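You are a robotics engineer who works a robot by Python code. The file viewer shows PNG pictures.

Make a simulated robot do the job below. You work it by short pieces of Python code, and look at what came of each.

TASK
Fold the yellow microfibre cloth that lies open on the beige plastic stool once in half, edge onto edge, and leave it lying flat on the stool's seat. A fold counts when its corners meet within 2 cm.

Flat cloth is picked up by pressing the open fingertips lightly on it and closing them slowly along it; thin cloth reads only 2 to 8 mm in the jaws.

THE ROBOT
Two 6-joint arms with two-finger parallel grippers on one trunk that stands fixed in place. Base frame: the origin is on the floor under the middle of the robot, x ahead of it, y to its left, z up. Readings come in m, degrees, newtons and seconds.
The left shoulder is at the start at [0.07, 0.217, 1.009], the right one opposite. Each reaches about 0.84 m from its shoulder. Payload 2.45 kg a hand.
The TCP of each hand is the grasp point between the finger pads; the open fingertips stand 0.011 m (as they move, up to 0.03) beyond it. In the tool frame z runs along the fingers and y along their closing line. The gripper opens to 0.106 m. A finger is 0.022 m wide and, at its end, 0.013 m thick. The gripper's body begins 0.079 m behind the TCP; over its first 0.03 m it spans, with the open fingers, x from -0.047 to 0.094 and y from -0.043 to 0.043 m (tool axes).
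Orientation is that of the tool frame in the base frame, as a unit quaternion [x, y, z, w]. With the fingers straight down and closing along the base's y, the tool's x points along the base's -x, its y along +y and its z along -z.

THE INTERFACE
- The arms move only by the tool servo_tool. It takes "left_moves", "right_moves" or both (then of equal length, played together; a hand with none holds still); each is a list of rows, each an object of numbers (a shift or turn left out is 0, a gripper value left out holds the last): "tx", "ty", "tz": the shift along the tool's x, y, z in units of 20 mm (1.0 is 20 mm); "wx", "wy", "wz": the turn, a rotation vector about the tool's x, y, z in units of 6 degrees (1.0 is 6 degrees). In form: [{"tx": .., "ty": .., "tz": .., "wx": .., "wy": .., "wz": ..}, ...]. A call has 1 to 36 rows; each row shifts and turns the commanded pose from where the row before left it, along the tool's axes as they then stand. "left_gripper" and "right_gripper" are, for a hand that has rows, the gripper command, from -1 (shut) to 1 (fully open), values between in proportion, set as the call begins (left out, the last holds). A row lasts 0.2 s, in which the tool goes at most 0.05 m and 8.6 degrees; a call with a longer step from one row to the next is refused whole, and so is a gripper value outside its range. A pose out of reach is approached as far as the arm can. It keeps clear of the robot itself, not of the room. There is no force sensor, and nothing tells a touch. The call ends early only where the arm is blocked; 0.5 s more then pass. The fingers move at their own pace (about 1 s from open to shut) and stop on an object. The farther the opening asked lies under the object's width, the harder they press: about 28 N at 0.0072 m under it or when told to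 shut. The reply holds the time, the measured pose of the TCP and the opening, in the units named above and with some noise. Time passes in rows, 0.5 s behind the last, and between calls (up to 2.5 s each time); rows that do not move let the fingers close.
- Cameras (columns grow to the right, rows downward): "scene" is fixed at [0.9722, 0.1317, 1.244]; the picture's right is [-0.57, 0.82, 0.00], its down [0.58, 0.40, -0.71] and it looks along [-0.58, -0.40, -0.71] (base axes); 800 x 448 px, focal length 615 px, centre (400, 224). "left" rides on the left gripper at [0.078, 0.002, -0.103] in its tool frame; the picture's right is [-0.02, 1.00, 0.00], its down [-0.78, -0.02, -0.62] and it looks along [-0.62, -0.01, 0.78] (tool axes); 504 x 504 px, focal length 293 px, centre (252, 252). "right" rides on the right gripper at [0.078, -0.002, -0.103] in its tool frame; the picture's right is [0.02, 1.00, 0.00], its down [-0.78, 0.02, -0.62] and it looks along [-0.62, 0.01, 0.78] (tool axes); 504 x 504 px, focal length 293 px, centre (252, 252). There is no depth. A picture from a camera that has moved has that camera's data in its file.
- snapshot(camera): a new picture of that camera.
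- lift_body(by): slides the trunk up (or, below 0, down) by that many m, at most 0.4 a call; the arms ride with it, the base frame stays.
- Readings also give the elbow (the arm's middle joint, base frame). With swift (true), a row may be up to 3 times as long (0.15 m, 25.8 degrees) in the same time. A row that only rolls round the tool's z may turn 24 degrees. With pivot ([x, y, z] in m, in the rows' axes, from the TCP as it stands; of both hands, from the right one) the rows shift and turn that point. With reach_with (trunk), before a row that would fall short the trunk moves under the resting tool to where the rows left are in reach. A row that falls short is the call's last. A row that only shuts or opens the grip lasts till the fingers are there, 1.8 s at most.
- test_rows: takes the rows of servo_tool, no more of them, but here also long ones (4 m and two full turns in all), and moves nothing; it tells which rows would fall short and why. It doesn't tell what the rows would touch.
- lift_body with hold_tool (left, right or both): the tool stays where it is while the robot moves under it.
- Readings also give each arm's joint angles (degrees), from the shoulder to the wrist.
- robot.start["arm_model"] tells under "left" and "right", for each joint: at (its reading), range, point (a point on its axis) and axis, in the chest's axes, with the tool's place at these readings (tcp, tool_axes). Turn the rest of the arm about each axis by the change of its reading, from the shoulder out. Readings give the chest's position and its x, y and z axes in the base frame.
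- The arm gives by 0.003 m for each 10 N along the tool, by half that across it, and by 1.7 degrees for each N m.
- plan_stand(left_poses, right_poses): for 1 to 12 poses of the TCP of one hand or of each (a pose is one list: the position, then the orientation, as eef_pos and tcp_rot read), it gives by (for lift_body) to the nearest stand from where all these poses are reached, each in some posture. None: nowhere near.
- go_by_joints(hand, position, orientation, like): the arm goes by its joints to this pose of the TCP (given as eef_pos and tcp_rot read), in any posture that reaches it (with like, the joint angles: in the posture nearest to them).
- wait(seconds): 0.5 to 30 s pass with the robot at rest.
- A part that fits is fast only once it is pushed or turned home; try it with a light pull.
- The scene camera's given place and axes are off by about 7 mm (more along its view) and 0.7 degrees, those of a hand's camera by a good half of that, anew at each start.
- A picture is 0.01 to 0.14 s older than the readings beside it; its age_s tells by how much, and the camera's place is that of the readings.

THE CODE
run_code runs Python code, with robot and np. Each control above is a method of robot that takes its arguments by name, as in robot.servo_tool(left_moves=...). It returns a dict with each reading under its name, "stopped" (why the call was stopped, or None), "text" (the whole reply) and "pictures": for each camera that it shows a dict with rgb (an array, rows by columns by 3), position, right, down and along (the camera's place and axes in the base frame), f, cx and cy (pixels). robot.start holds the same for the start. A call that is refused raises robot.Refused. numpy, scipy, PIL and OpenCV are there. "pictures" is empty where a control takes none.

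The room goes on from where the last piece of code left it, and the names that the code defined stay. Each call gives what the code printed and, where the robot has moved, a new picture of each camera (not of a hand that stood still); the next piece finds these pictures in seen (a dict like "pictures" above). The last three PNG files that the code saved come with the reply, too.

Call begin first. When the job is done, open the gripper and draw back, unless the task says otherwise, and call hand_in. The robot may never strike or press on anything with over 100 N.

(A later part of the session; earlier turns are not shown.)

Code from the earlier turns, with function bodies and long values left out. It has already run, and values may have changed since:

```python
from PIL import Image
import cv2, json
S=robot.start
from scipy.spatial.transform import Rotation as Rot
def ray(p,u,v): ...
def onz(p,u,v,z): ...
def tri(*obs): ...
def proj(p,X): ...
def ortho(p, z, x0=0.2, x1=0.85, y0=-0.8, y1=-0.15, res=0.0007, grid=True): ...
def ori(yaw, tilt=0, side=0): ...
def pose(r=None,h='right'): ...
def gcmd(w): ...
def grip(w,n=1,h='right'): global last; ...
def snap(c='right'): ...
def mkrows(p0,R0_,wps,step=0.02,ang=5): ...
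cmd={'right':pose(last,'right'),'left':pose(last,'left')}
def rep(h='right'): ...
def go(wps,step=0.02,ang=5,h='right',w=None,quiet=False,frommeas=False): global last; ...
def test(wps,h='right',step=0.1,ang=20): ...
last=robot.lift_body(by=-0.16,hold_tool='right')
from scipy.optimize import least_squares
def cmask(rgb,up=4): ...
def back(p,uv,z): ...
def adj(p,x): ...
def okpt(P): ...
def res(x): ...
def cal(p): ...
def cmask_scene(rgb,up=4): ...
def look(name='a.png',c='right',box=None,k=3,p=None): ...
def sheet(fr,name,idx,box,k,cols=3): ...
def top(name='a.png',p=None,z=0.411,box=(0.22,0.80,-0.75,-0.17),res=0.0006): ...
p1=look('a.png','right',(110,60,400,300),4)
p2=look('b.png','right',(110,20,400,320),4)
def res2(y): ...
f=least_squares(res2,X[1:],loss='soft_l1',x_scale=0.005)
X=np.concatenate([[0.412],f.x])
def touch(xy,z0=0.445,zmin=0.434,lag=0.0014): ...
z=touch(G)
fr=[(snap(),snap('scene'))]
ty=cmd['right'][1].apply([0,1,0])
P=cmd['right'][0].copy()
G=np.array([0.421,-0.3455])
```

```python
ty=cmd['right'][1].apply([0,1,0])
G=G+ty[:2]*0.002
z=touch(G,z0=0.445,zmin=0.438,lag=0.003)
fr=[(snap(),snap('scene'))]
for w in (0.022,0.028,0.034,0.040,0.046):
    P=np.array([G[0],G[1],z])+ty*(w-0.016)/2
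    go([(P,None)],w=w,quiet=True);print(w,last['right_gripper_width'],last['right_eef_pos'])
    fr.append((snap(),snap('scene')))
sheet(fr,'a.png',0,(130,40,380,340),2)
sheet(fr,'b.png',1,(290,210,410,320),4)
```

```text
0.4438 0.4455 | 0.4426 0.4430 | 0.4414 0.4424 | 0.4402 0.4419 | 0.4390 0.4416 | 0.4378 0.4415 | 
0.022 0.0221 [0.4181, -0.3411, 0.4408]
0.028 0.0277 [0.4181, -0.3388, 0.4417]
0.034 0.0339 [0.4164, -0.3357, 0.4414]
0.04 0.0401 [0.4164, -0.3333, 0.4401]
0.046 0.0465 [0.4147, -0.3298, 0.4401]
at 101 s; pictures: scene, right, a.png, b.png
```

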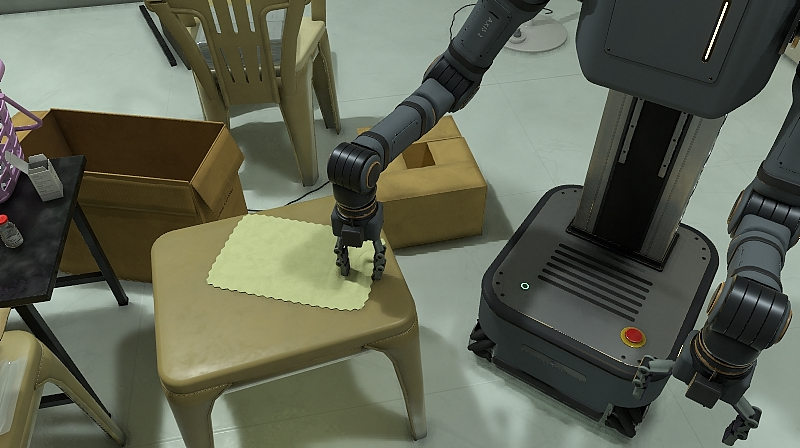

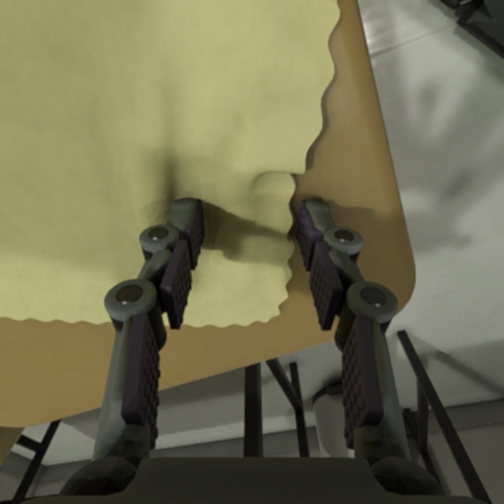

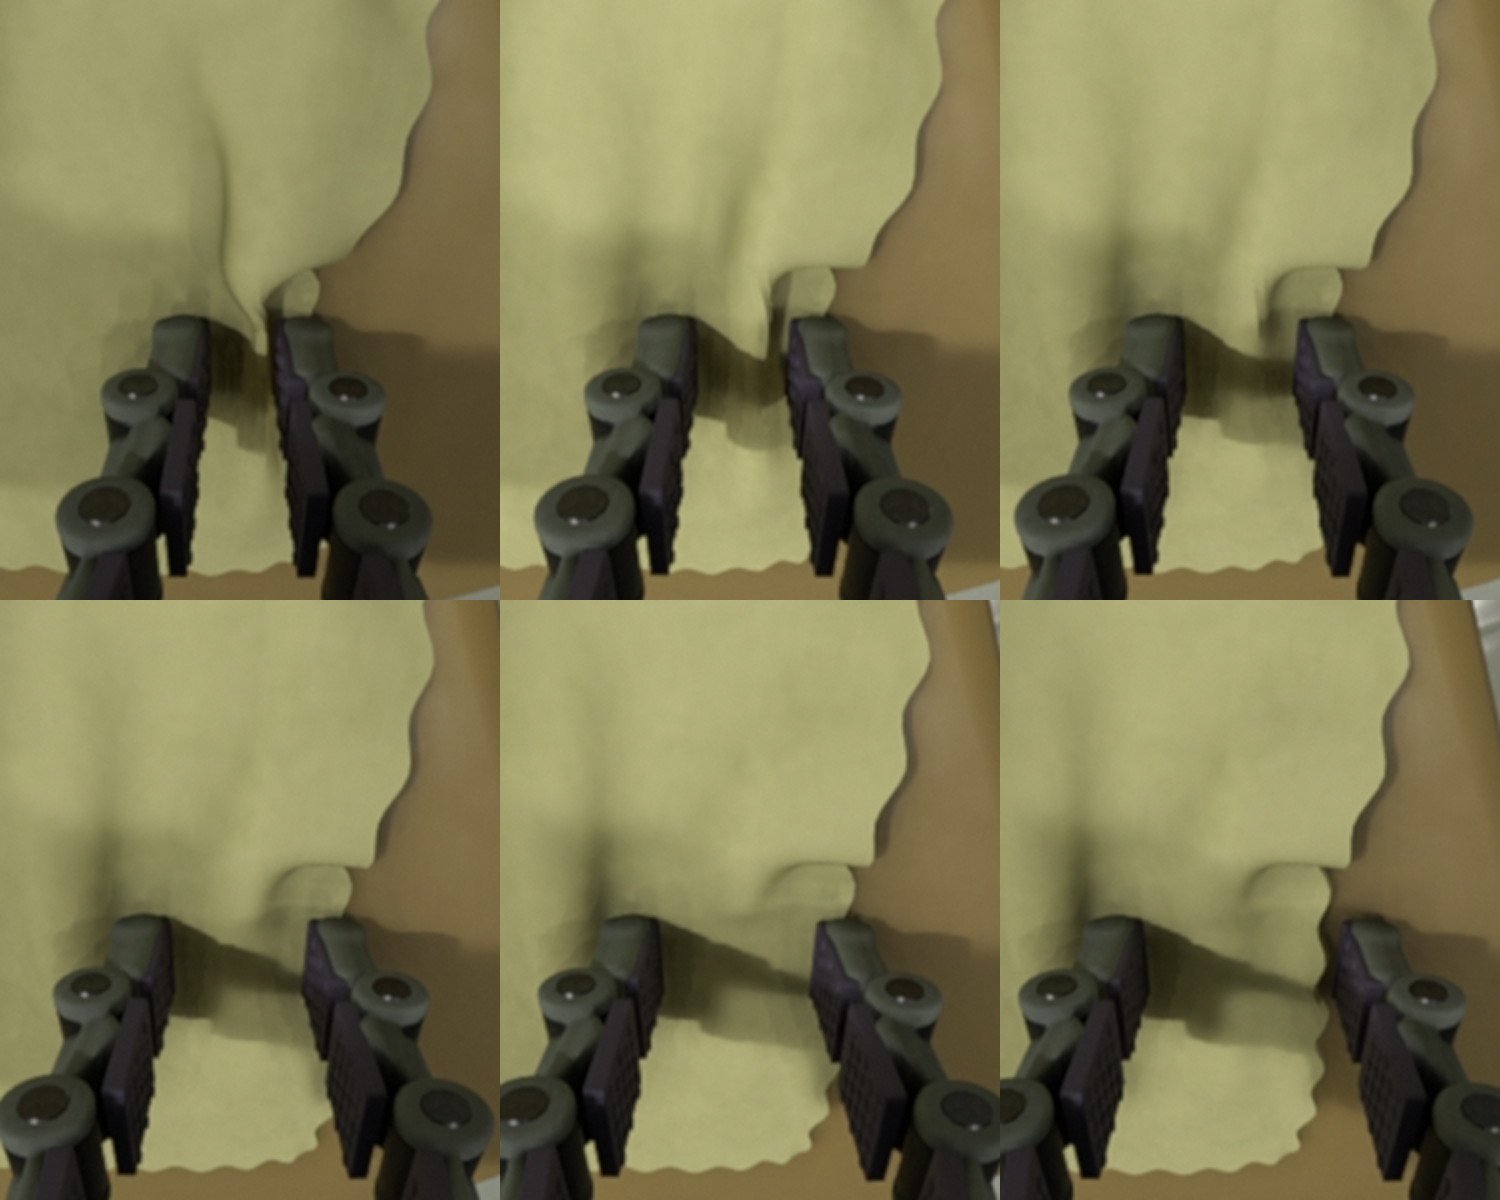

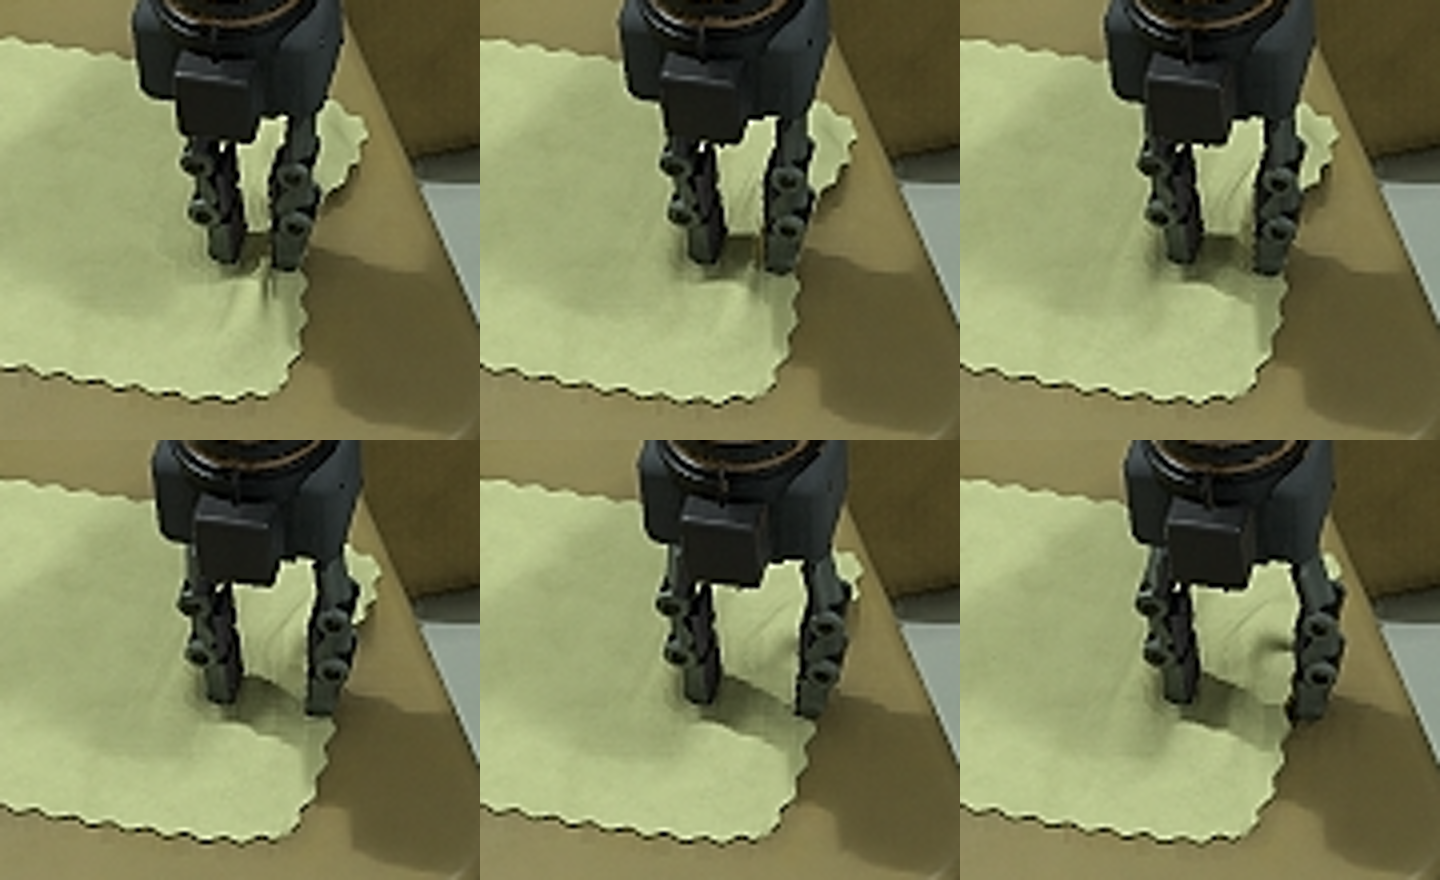

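```python
P=cmd['right'][0].copy();P[2]=0.475
go([(P,None)],step=0.006)
go([((0.40,-0.33,0.48),ori(-68,0))],step=0.02,ang=8,w=0.106)
p1=look('a.png','right',(70,60,440,300),4)
go([((0.36,-0.34,0.53),ori(-30))],step=0.02,ang=8)
p=look('b.png','scene',(190,190,410,330),6)
top('c.png',p);
```

```text
right pos [ 0.4125 -0.3294  0.475 ] err [-1.5855  0.5697  0.    ] rot err [0. 0. 0.] w 0.0465 J [-1.2, 29.5, 0.0, 107.5, 30.6, -103.9, -15.3] elb [0.0931, -0.3647, 0.642] chest 0.9009 stop None
right pos [ 0.3975 -0.3305  0.4797] err [-2.5 -0.5 -0.3] rot err [0.1 0.1 0. ] w 0.1056 J [-4.1, 32.6, 0.0, 110.7, 33.7, -103.3, 79.3] elb [0.082, -0.3766, 0.6466] chest 0.9009 stop None
right pos [ 0.3601 -0.339   0.5293] err [ 0.1  1.  -0.7] rot err [ 0.2 -0.1 -0. ] w 0.1056 J [-13.7, 57.3, 0.0, 122.9, 55.3, -94.7, 57.3] elb [0.0602, -0.4669, 0.7375] chest 0.9009 stop None
at 108 s; pictures: scene, right, a.png, b.png, c.png
```

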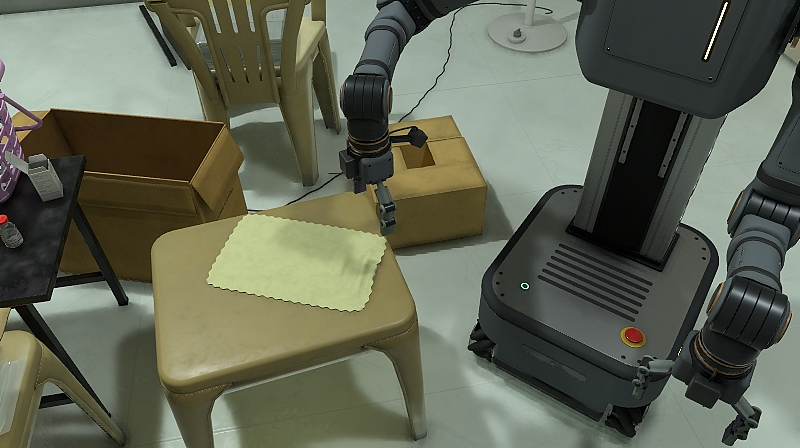

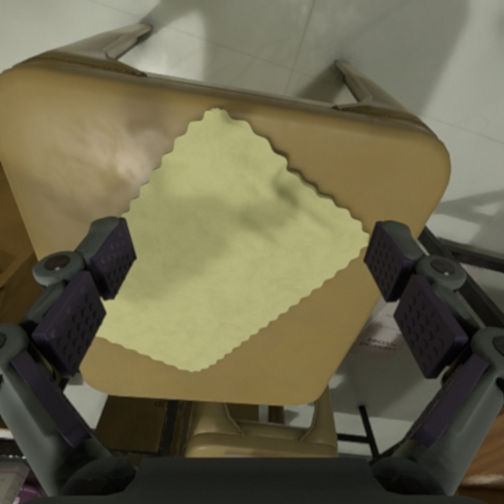

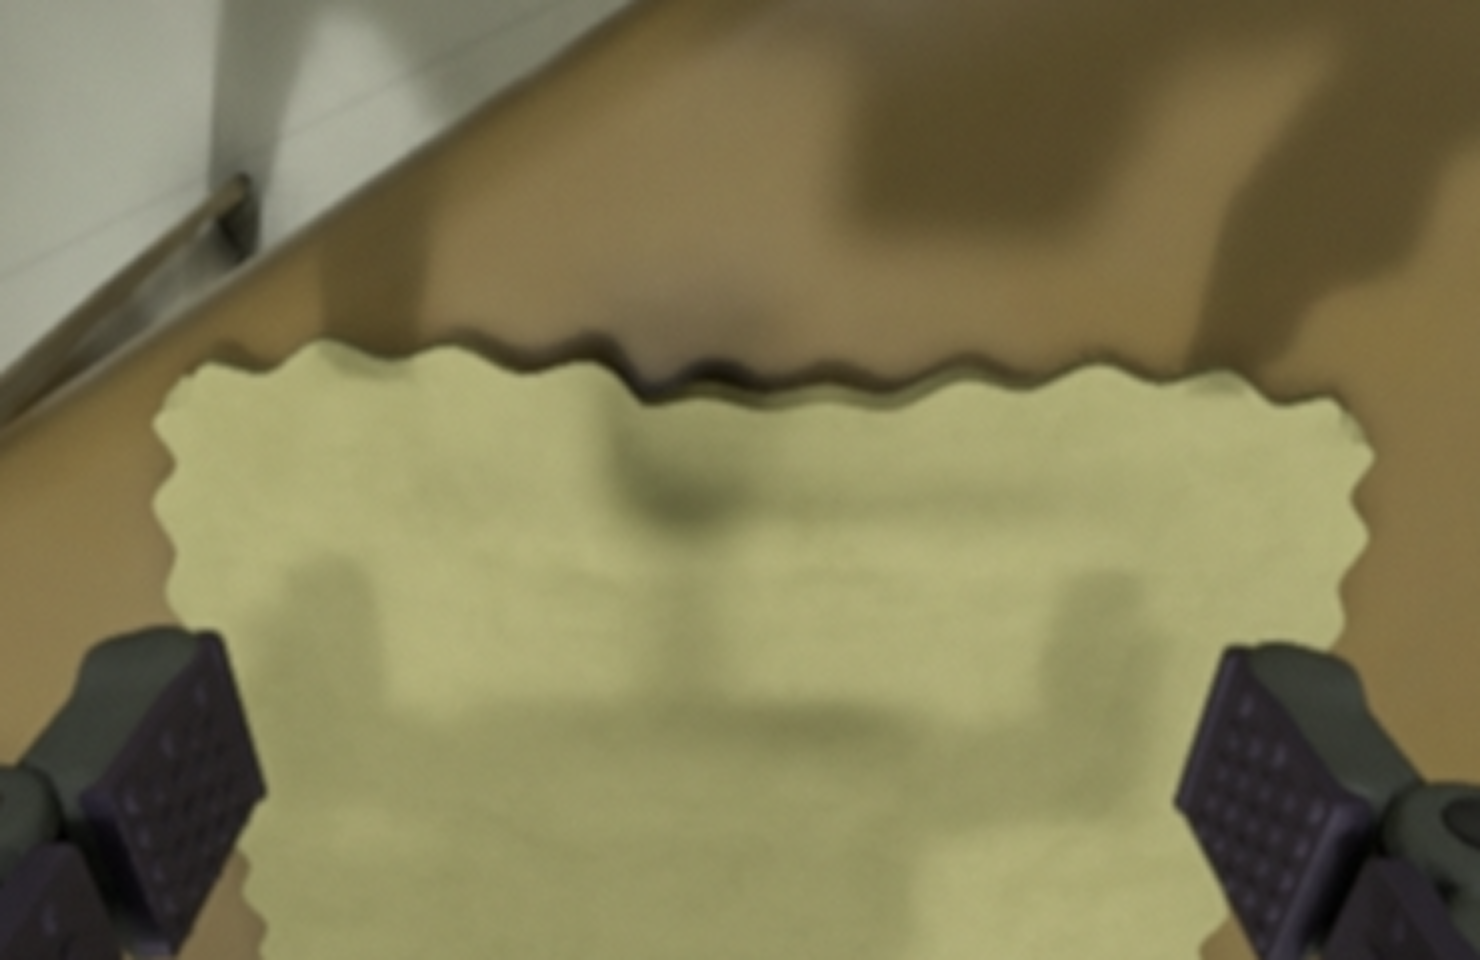

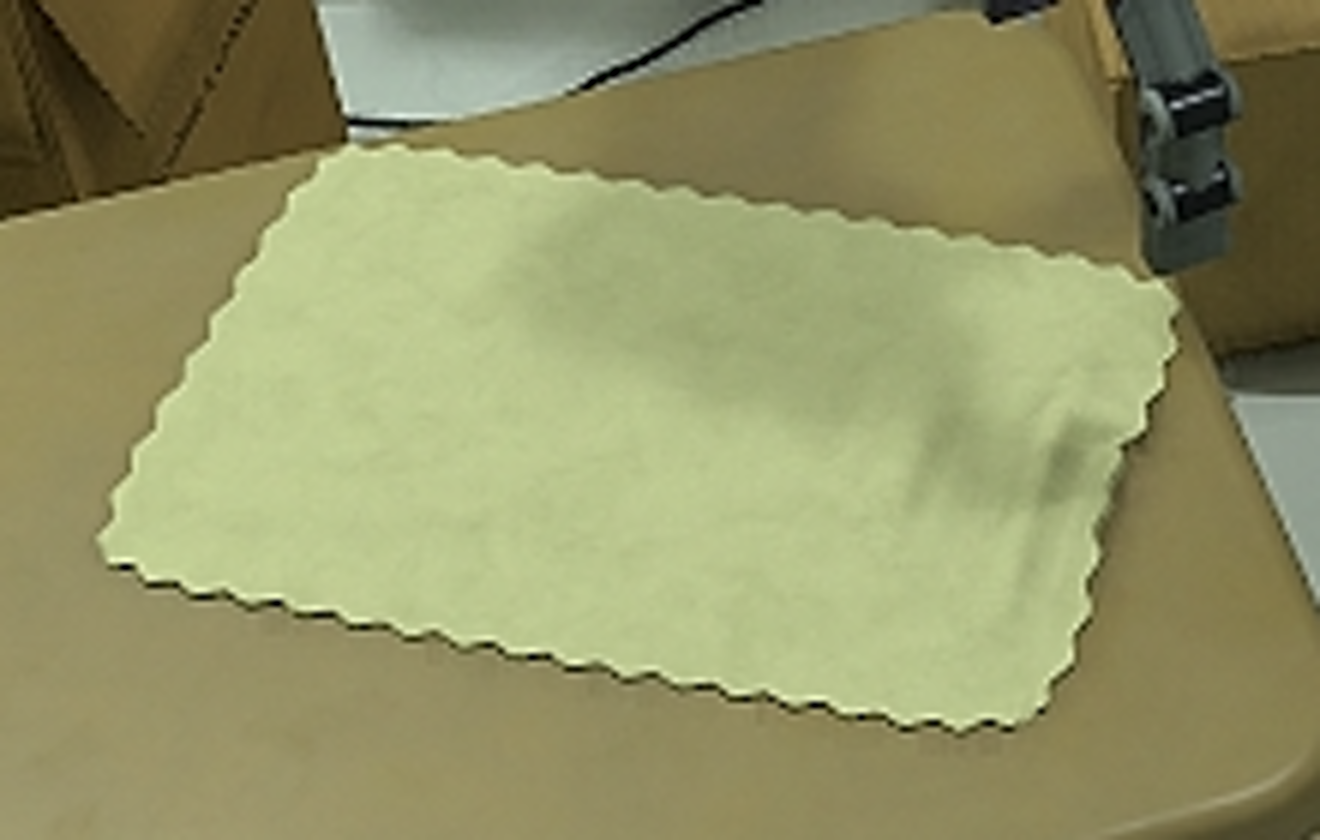

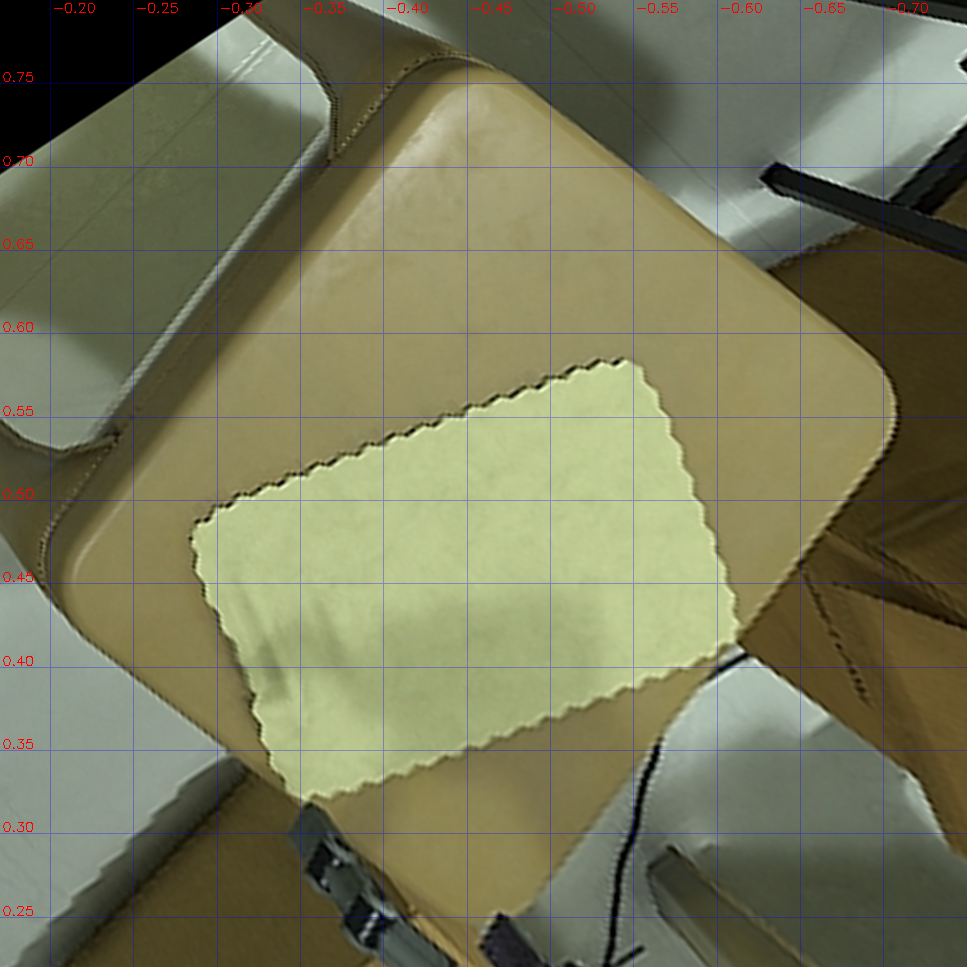

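```python
import time
SC=np.array([0.505,-0.455]);ea=np.array([np.cos(np.radians(-37)),np.sin(np.radians(-37))]);eb=np.array([-ea[1],ea[0]])
def W(a,b,z): return np.array([*(SC+a*ea+b*eb),z])
def tcp(tip,R,e=0.03): return np.array(tip)-R.apply([0,0,e])
def PL(tip,R): return [float(v) for v in list(tcp(tip,R))+list(R.as_quat())]
for a in (-0.06,-0.03,0.0):
  ps=[PL(W(a,-0.175,0.41),ori(-37,0,65)),PL(W(a,-0.12,0.49),ori(-37,0,30)),PL(W(a,-0.04,0.52),ori(-37,0,0)),PL(W(a,0.04,0.47),ori(-37,0,-35)),PL(W(a,0.085,0.425),ori(-37,0,-55))]
  print(a,robot.plan_stand(right_poses=ps)['text'],[robot.plan_stand(right_poses=[q])['text'] for q in ps])
def orthoS(p,z=0.412,a0=-0.25,a1=0.25,b0=-0.25,b1=0.25,res=0.0005,g=0.05):
    As=np.arange(a1,a0,-res);Bs=np.arange(b1,b0,-res)
    Aa,Bb=np.meshgrid(As,Bs,indexing='ij')
    P=np.concatenate([SC+Aa[...,None]*ea+Bb[...,None]*eb,np.full_like(Aa,z)[...,None]],-1)
    uv=proj(p,P).astype(np.float32)
    im=cv2.remap(np.ascontiguousarray(p['rgb']),uv[...,0]-0.5,uv[...,1]-0.5,cv2.INTER_CUBIC)
    im[(P-p['position'])@p['along']<0]=0
    ov=im.copy()
    for x in np.arange(np.ceil(a0/g)*g,a1,g):
        r=int(round((a1-x)/res));cv2.line(ov,(0,r),(im.shape[1],r),(0,0,255),1)
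        for I in (im,ov): cv2.putText(I,'a%.2f'%x,(2,r-2),0,0.45,(255,0,0),1)
    for y in np.arange(np.ceil(b0/g)*g,b1,g):
        c=int(round((b1-y)/res));cv2.line(ov,(c,0),(c,im.shape[0]),(0,0,255),1)
        for I in (im,ov): cv2.putText(I,'b%.2f'%y,(c+2,12),0,0.45,(255,0,0),1)
    return cv2.addWeighted(im,0.7,ov,0.3,0)
def tops(name,p,**k): Image.fromarray(orthoS(cal(p),**k)).save(name)
tops('a.png',p)
```

```text
-0.06 by: None ['by: None', 'by: 0.1', 'by: 0.0', 'by: 0.0', 'by: None']
-0.03 by: None ['by: None', 'by: 0.1', 'by: 0.0', 'by: 0.0', 'by: None']
0.0 by: None ['by: None', 'by: 0.0', 'by: -0.1', 'by: None', 'by: None']
at 108 s; pictures: scene, a.png
```

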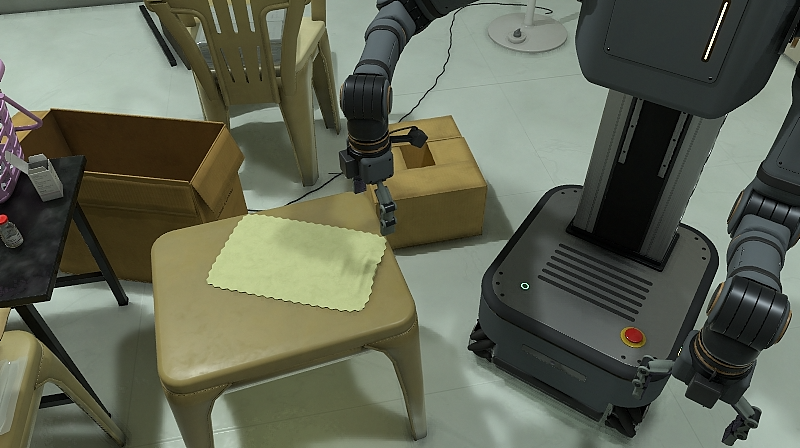

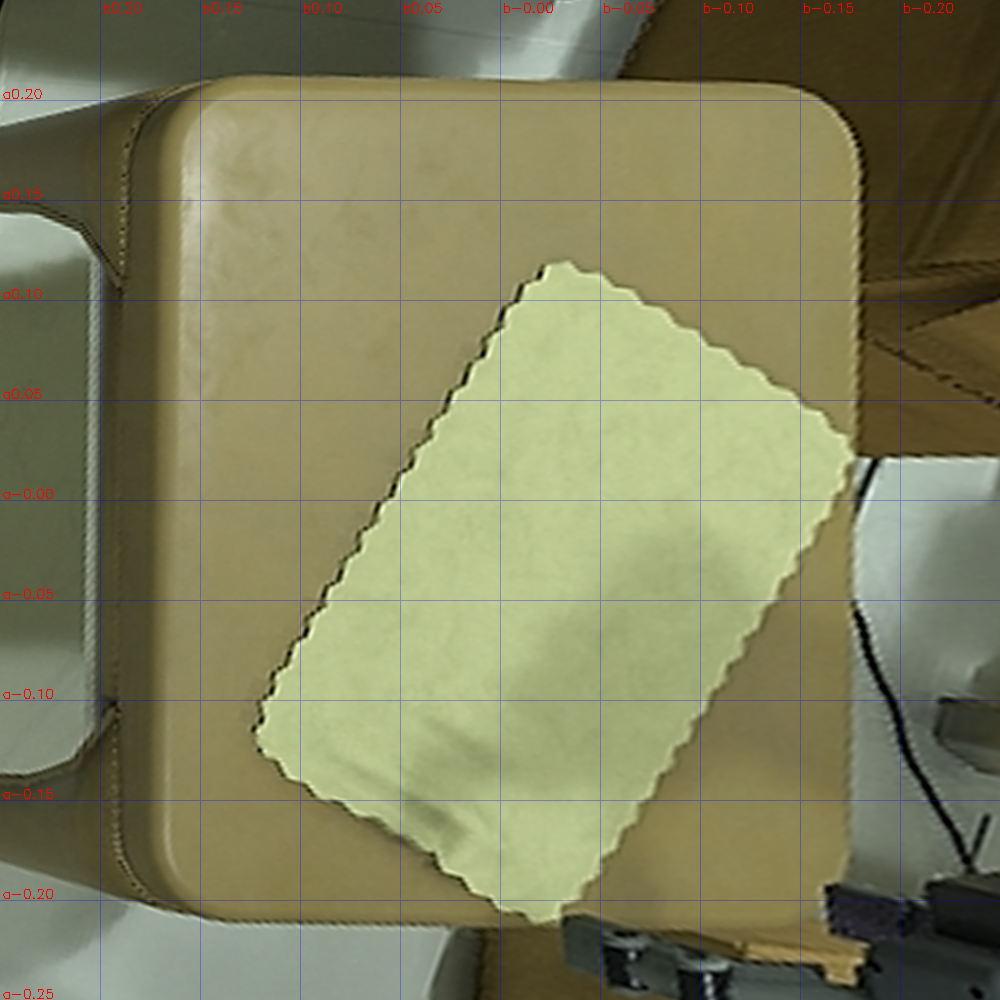

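```python
AM=S['arm_model']['right']
J0=np.array(AM['at']);JP=np.array(AM['point']);JA=np.array(AM['axis']);RNG=np.array(AM['range'])
act=[0,1,3,4,5,6]
TA=np.array(AM['tool_axes']).T
def fk(q,cz,full=False):
    R=np.eye(3);t=np.zeros(3);pts=[]
    for i in act:
        pts.append(R@JP[i]+t)
        Ri=Rot.from_rotvec(JA[i]/np.linalg.norm(JA[i])*np.radians(q[i]-J0[i])).as_matrix()
        t=R@(JP[i]-Ri@JP[i])+t;R=R@Ri
    c=np.array([0.002,-0.0007,cz])
    p=R@np.array(AM['tcp'])+t+c
    return (p,R@TA,[x+c for x in pts]) if full else (p,R@TA)
print(fk(last['right_joint angles'],last['chest position'][2]),pose()[0],pose()[1].as_matrix())
def ik(p,R,cz,q0,lim=True,m=2):
    Rm=R.as_matrix()
    def f(x):
        q=np.zeros(7);q[act]=x;pp,RR=fk(q,cz)
        return np.concatenate([(pp-p)*10,Rot.from_matrix(RR@Rm.T).as_rotvec()])
    lo,hi=(RNG[act,0]+m,RNG[act,1]-m) if lim else (np.full(6,-400.),np.full(6,400.))
    r=least_squares(f,np.clip(np.array(q0)[act],lo+1e-3,hi-1e-3),bounds=(lo,hi),x_scale=30,max_nfev=60)
    q=np.zeros(7);q[act]=r.x
    return q,np.linalg.norm(r.fun)
qn=np.array(last['right_joint angles'])
def chain(ps,cz,q=None):
    q=qn if q is None else q
    for tip,R in ps:
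        q,e=ik(tcp(tip,R),R,cz,q,lim=False)
        bad=[i for i in act if not RNG[i,0]<=q[i]<=RNG[i,1]]
        _,_,pts=fk(q,cz,True)
        print('  ',q.round(0),'e%.3f'%e,'BAD' if bad else '',bad,'elb',pts[2].round(2),'wr',pts[4].round(2))
a=-0.05
psB=[(W(a,-0.04,0.52),ori(-37,0,0)),(W(a,-0.12,0.49),ori(-37,0,30)),(W(a,-0.175,0.41),ori(-37,0,50)),(W(a,-0.175,0.41),ori(-37,0,65)),(W(a,-0.04,0.52),ori(-37,0,0)),(W(a,0.04,0.47),ori(-37,0,-25)),(W(a,0.085,0.425),ori(-37,0,-40)),(W(a,0.085,0.425),ori(-37,0,-55))]
for cz in (0.8,0.9,1.0):
    print('B',cz);chain(psB,cz)
# radial fold from the near edge
def orad(t,yaw=53): return ori(yaw,0,-t)
psA=[(W(-0.1,0,0.52),orad(0)),(W(-0.17,0,0.49),orad(30)),(W(-0.215,0,0.41),orad(50)),(W(-0.215,0,0.41),orad(65)),(W(-0.1,0,0.52),orad(0)),(W(0.0,0,0.47),orad(-10)),(W(0.05,0,0.425),orad(0)),(W(0.05,0,0.425),orad(-15))]
for cz in (0.8,0.9,1.0):
    print('A',cz);chain(psA,cz)
```

```text
(array([ 0.36  , -0.3399,  0.533 ]), array([[-0.8662,  0.4997,  0.0043],
       [ 0.4997,  0.8662,  0.0035],
       [-0.002 ,  0.0052, -1.    ]])) [ 0.3601 -0.339   0.5293] [[-0.8659  0.5003  0.001 ]
 [ 0.5003  0.8659  0.0039]
 [ 0.001   0.0039 -1.    ]]
B 0.8
   [  14.   63.    0.  100.   66. -108.   47.] e0.000  [] elb [ 0.13 -0.48  0.68] wr [ 0.44 -0.46  0.77]
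   [-20.  90.   0.  70. 130. -81.   4.] e0.277  [] elb [ 0.1  -0.51  0.79] wr [ 0.37 -0.65  0.69]
   [-34.  79.   0.  55. 157. -73. -30.] e0.000  [] elb [ 0.06 -0.51  0.74] wr [ 0.25 -0.72  0.57]
   [   5.   60.    0.   23.  129. -100.  -33.] e0.000  [] elb [ 0.11 -0.48  0.66] wr [ 0.22 -0.74  0.51]
   [  14.   63.    0.  100.   66. -108.   47.] e0.000  [] elb [ 0.13 -0.48  0.68] wr [ 0.44 -0.46  0.77]
   [  33.   15.    0.   84.  -12. -129.   21.] e0.000 BAD [5] elb [ 0.25 -0.29  0.58] wr [ 0.55 -0.31  0.69]
   [  41.    2.    0.   57.  -35. -119.   24.] e0.000 BAD [5] elb [ 0.29 -0.22  0.6 ] wr [ 0.61 -0.23  0.61]
   [  52.   -2.    0.   30.  -46. -115.   31.] e0.000 BAD [5] elb [ 0.32 -0.21  0.64] wr [ 0.64 -0.2   0.57]
B 0.9
   [   6.   54.    0.   95.   55. -100.   41.] e0.000  [] elb [ 0.12 -0.46  0.73] wr [ 0.44 -0.46  0.77]
   [-38.  90.   0.  74. 140. -56.  -7.] e0.085  [] elb [ 0.09 -0.51  0.88] wr [ 0.33 -0.63  0.7 ]
   [ 18.  53.   0.  11. 104. -89. -40.] e0.008  [] elb [ 0.15 -0.46  0.74] wr [ 0.25 -0.71  0.57]
   [ 12.  52.   0.  11. 118. -89. -43.] e0.205  [] elb [ 0.14 -0.45  0.73] wr [ 0.21 -0.71  0.54]
   [   6.   54.    0.   95.   55. -100.   41.] e0.000  [] elb [ 0.12 -0.46  0.73] wr [ 0.44 -0.46  0.77]
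   [  28.   13.    0.   73.  -11. -114.   26.] e0.000  [] elb [ 0.23 -0.28  0.66] wr [ 0.55 -0.31  0.69]
   [  46.    1.    0.   31.  -31. -101.   36.] e0.000  [] elb [ 0.3  -0.22  0.71] wr [ 0.61 -0.23  0.61]
   [ 54.  -2.   0.  11. -41. -95.  44.] e0.153  [] elb [ 0.33 -0.21  0.75] wr [ 0.61 -0.19  0.59]
B 1.0
   [  5.  42.   0.  84.  42. -91.  33.] e0.000  [] elb [ 0.12 -0.42  0.78] wr [ 0.44 -0.46  0.77]
   [-12.  59.   0.  63. 100. -63.  -3.] e0.000  [] elb [ 0.07 -0.47  0.85] wr [ 0.32 -0.62  0.7 ]
   [ 14.  46.   0.  11. 105. -70. -44.] e0.257  [] elb [ 0.15 -0.43  0.81] wr [ 0.23 -0.67  0.6 ]
   [ 10.  46.   0.  11. 117. -70. -48.] e0.468  [] elb [ 0.14 -0.43  0.8 ] wr [ 0.21 -0.66  0.58]
   [  5.  42.   0.  84.  42. -91.  33.] e0.000  [] elb [ 0.12 -0.42  0.78] wr [ 0.44 -0.46  0.77]
   [ 29.  10.   0.  54. -12. -97.  31.] e0.000  [] elb [ 0.24 -0.27  0.76] wr [ 0.55 -0.31  0.69]
   [ 48.   2.   0.  11. -30. -76.  45.] e0.183  [] elb [ 0.31 -0.22  0.82] wr [ 0.57 -0.23  0.63]
   [ 46.  -1.   0.  11. -40. -77.  48.] e0.390  [] elb [ 0.31 -0.21  0.82] wr [ 0.56 -0.2   0.62]
A 0.8
   [  12.   59.    0.  111.   65. -112.  -33.] e0.000  [] elb [ 0.13 -0.47  0.66] wr [ 0.43 -0.39  0.77]
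   [-25.  90.   0. 146.  39. -85.  12.] e0.082 BAD [3] elb [ 0.1  -0.51  0.79] wr [ 0.28 -0.26  0.7 ]
   [-51.  -5.   0. 142. -35. -51. -45.] e0.000  [] elb [-0.14 -0.19  0.59] wr [ 0.18 -0.21  0.57]
   [-56. -16.   0. 134. -68. -27. -22.] e0.000  [] elb [-0.15 -0.14  0.61] wr [ 0.15 -0.19  0.51]
   [  12.   59.    0.  111.   65. -112.  -33.] e0.000  [] elb [ 0.13 -0.47  0.66] wr [ 0.43 -0.39  0.77]
   [  37.   37.    0.   69.   35. -119.  -64.] e0.000 BAD [5] elb [ 0.24 -0.39  0.63] wr [ 0.54 -0.48  0.71]
   [  37.   35.    0.   63.   28. -103.  -69.] e0.000  [] elb [ 0.24 -0.39  0.62] wr [ 0.54 -0.49  0.67]
   [ 69.  30.   0.  11.  12. -97. -82.] e0.005  [] elb [ 0.32 -0.36  0.74] wr [ 0.59 -0.52  0.66]
A 0.9
   [   3.   49.    0.  106.   51. -104.  -40.] e0.000  [] elb [ 0.11 -0.44  0.71] wr [ 0.43 -0.39  0.77]
   [-32.  46.   0. 136.  10. -82. -20.] e0.000  [] elb [-0.01 -0.43  0.71] wr [ 0.27 -0.28  0.7 ]
   [-46.  -2.   0. 123. -45. -41. -30.] e0.000  [] elb [-0.12 -0.21  0.67] wr [ 0.18 -0.21  0.57]
   [-47.  -7.   0. 112. -88. -31.   7.] e0.000  [] elb [-0.12 -0.18  0.68] wr [ 0.15 -0.19  0.51]
   [   3.   49.    0.  106.   51. -104.  -40.] e0.000  [] elb [ 0.11 -0.44  0.71] wr [ 0.43 -0.39  0.77]
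   [  33.   33.    0.   59.   31. -105.  -69.] e0.000  [] elb [ 0.23 -0.38  0.71] wr [ 0.54 -0.48  0.71]
   [ 36.  30.   0.  48.  24. -88. -73.] e0.000  [] elb [ 0.25 -0.37  0.71] wr [ 0.54 -0.49  0.67]
   [ 59.  28.   0.  11.  17. -82. -82.] e0.130  [] elb [ 0.31 -0.36  0.79] wr [ 0.57 -0.51  0.67]
A 1.0
   [  0.  37.   0.  96.  37. -95. -50.] e0.000  [] elb [ 0.1  -0.4   0.76] wr [ 0.43 -0.39  0.77]
   [-31.  22.   0. 120.  -5. -68. -37.] e0.000  [] elb [-0.05 -0.33  0.75] wr [ 0.27 -0.28  0.7 ]
   [-38.  -1.   0.  99. -60. -32. -10.] e0.000  [] elb [-0.09 -0.21  0.75] wr [ 0.18 -0.21  0.57]
   [ -35.   -4.    0.   86. -108.  -34.   34.] e0.000  [] elb [-0.08 -0.19  0.74] wr [ 0.15 -0.19  0.51]
   [  0.  37.   0.  96.  37. -95. -50.] e0.000  [] elb [ 0.1  -0.4   0.76] wr [ 0.43 -0.39  0.77]
   [ 39.  27.   0.  34.  24. -87. -76.] e0.000  [] elb [ 0.26 -0.35  0.81] wr [ 0.54 -0.48  0.71]
   [ 48.  25.   0.  11.  18. -60. -81.] e0.067  [] elb [ 0.29 -0.34  0.84] wr [ 0.53 -0.48  0.67]
   [ 49.  26.   0.  11.  20. -62. -82.] e0.329  [] elb [ 0.29 -0.35  0.85] wr [ 0.53 -0.48  0.68]
at 108 s; pictures: none, as the robot has not moved
```

```python
def AB(p): p=np.array(p)[:2]-SC; return np.array([p@ea,p@eb])
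P0=W(-0.112,0.016,0.47)
go([(P0,ori(-70))],ang=8,w=0.06)
z=touch(P0[:2],z0=0.443,zmin=0.433)
fr=[(snap(),snap('scene'))]
go([(W(-0.132,0.002,z),ori(-57))],step=0.003,ang=1.5)
fr.append((snap(),snap('scene')))
sheet(fr,'b.png',1,(190,190,410,330),3.5,2)
tops('a.png',fr[-1][1])
```

```text
right pos [ 0.4244 -0.3737  0.4701] err [-0.7819  1.1185  0.1   ] rot err [0.2 0.  0.1] w 0.0596 J [0.3, 36.4, 0.0, 100.8, 37.1, -98.8, 76.4] elb [0.1002, -0.3925, 0.6587] chest 0.9009 stop None
0.4418 0.4422 | 0.4406 0.4402 | 0.4394 0.4397 | 0.4382 0.4384 | 0.4370 0.4381 | 0.4358 0.4380 | 
right pos [ 0.4011 -0.3748  0.4381] err [ 0.3163 -0.8369  2.3   ] rot err [-0.1 -0.5 -0.4] w 0.0602 J [-5.6, 36.7, 0.0, 101.4, 36.4, -93.1, 64.2] elb [0.0762, -0.3917, 0.6609] chest 0.901 stop None
at 116 s; pictures: scene, right, b.png, a.png
```

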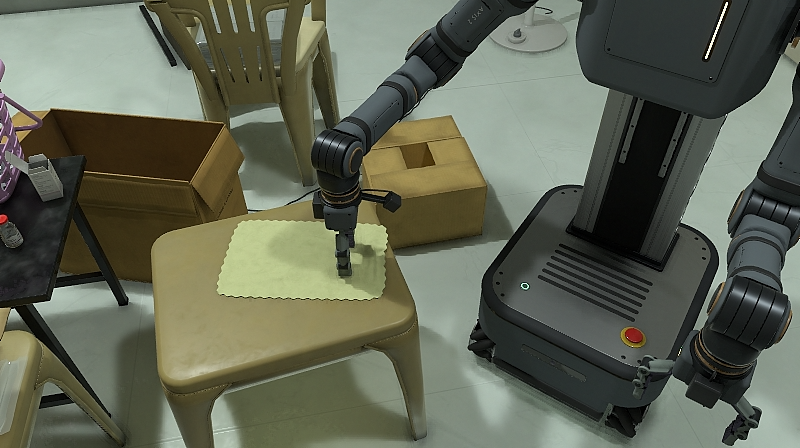

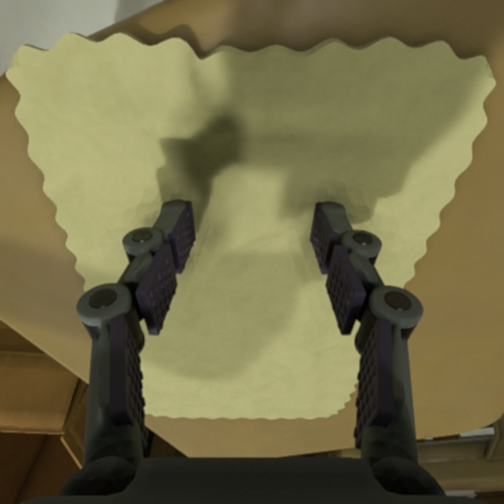

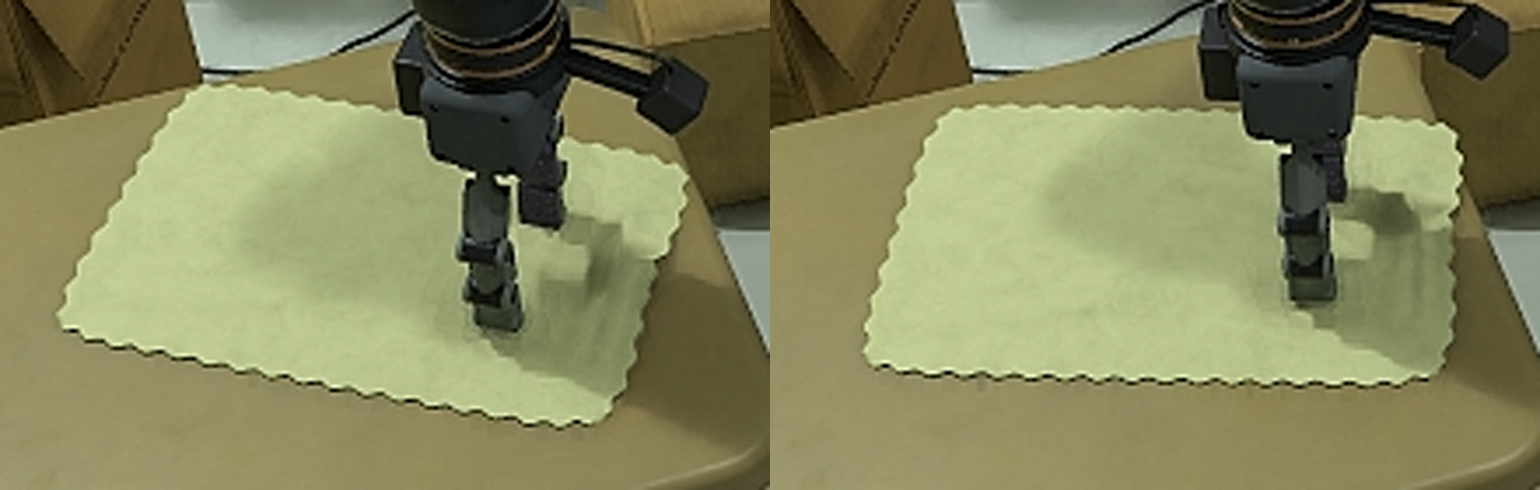

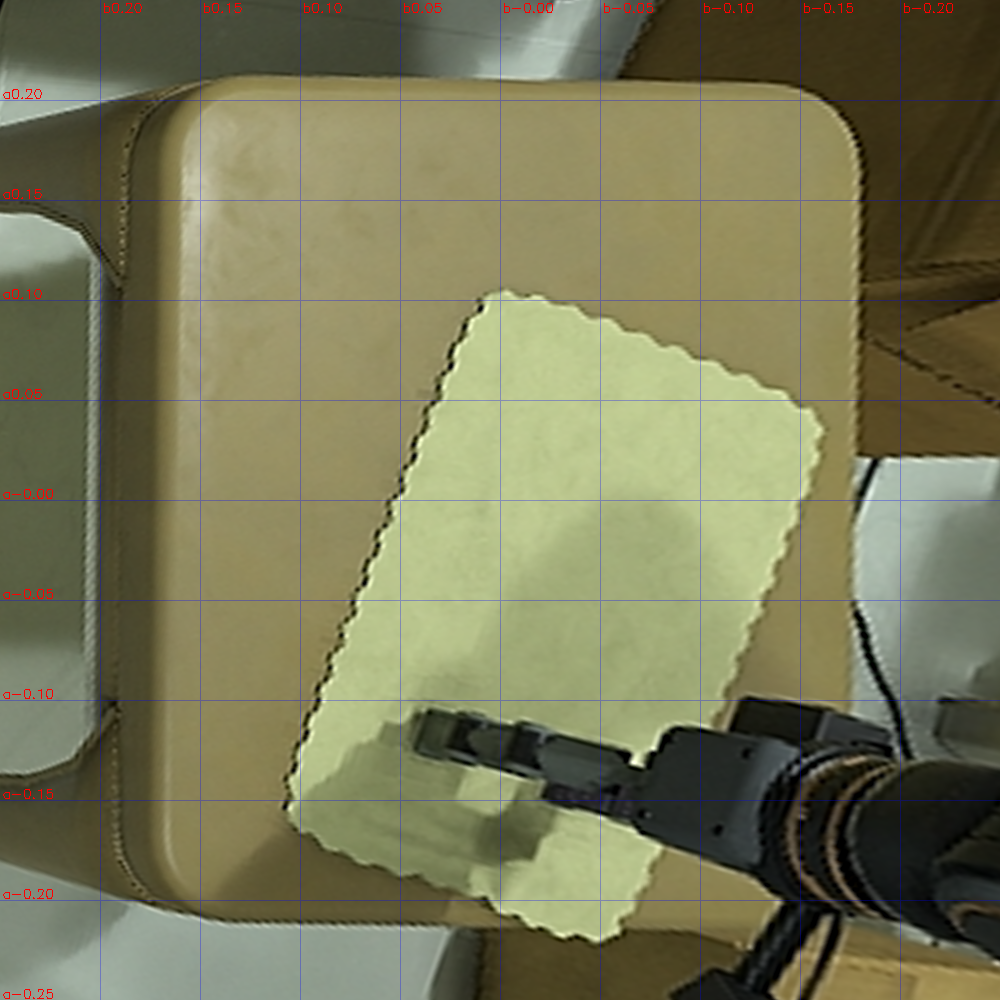

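```python
z=0.4365
go([(W(-0.173,-0.02,z),ori(-36.5))],step=0.003,ang=1.5)
go([(W(-0.173,-0.02,0.48),None)],step=0.006)
go([(W(-0.17,-0.02,0.51),ori(-37))],w=0.106)
p1=snap();p=snap('scene')
tops('a.png',p);tops('b.png',p1)
```

```text
right pos [ 0.3563 -0.3661  0.4363] err [ 1.5002  0.7587 -0.2   ] rot err [ 0.1 -0.5 -0.5] w 0.0602 J [-17.0, 44.9, 0.0, 110.4, 42.5, -87.3, 51.1] elb [0.0354, -0.4244, 0.6903] chest 0.901 stop None
right pos [ 0.3538 -0.3687  0.4783] err [-0.9998 -1.8413 -1.7   ] rot err [ 0.2 -0.2 -0.3] w 0.0593 J [-18.7, 55.9, 0.0, 116.1, 51.8, -86.5, 58.2] elb [0.0436, -0.4638, 0.7335] chest 0.9009 stop None
right pos [ 0.3568 -0.3698  0.5106] err [-0.3957 -1.1358  0.6   ] rot err [ 0.3 -0.1 -0.3] w 0.1054 J [-19.6, 66.3, 0.0, 119.1, 60.3, -83.4, 63.9] elb [0.0603, -0.4905, 0.7797] chest 0.8993 stop None
at 123 s; pictures: scene, right, a.png, b.png
```

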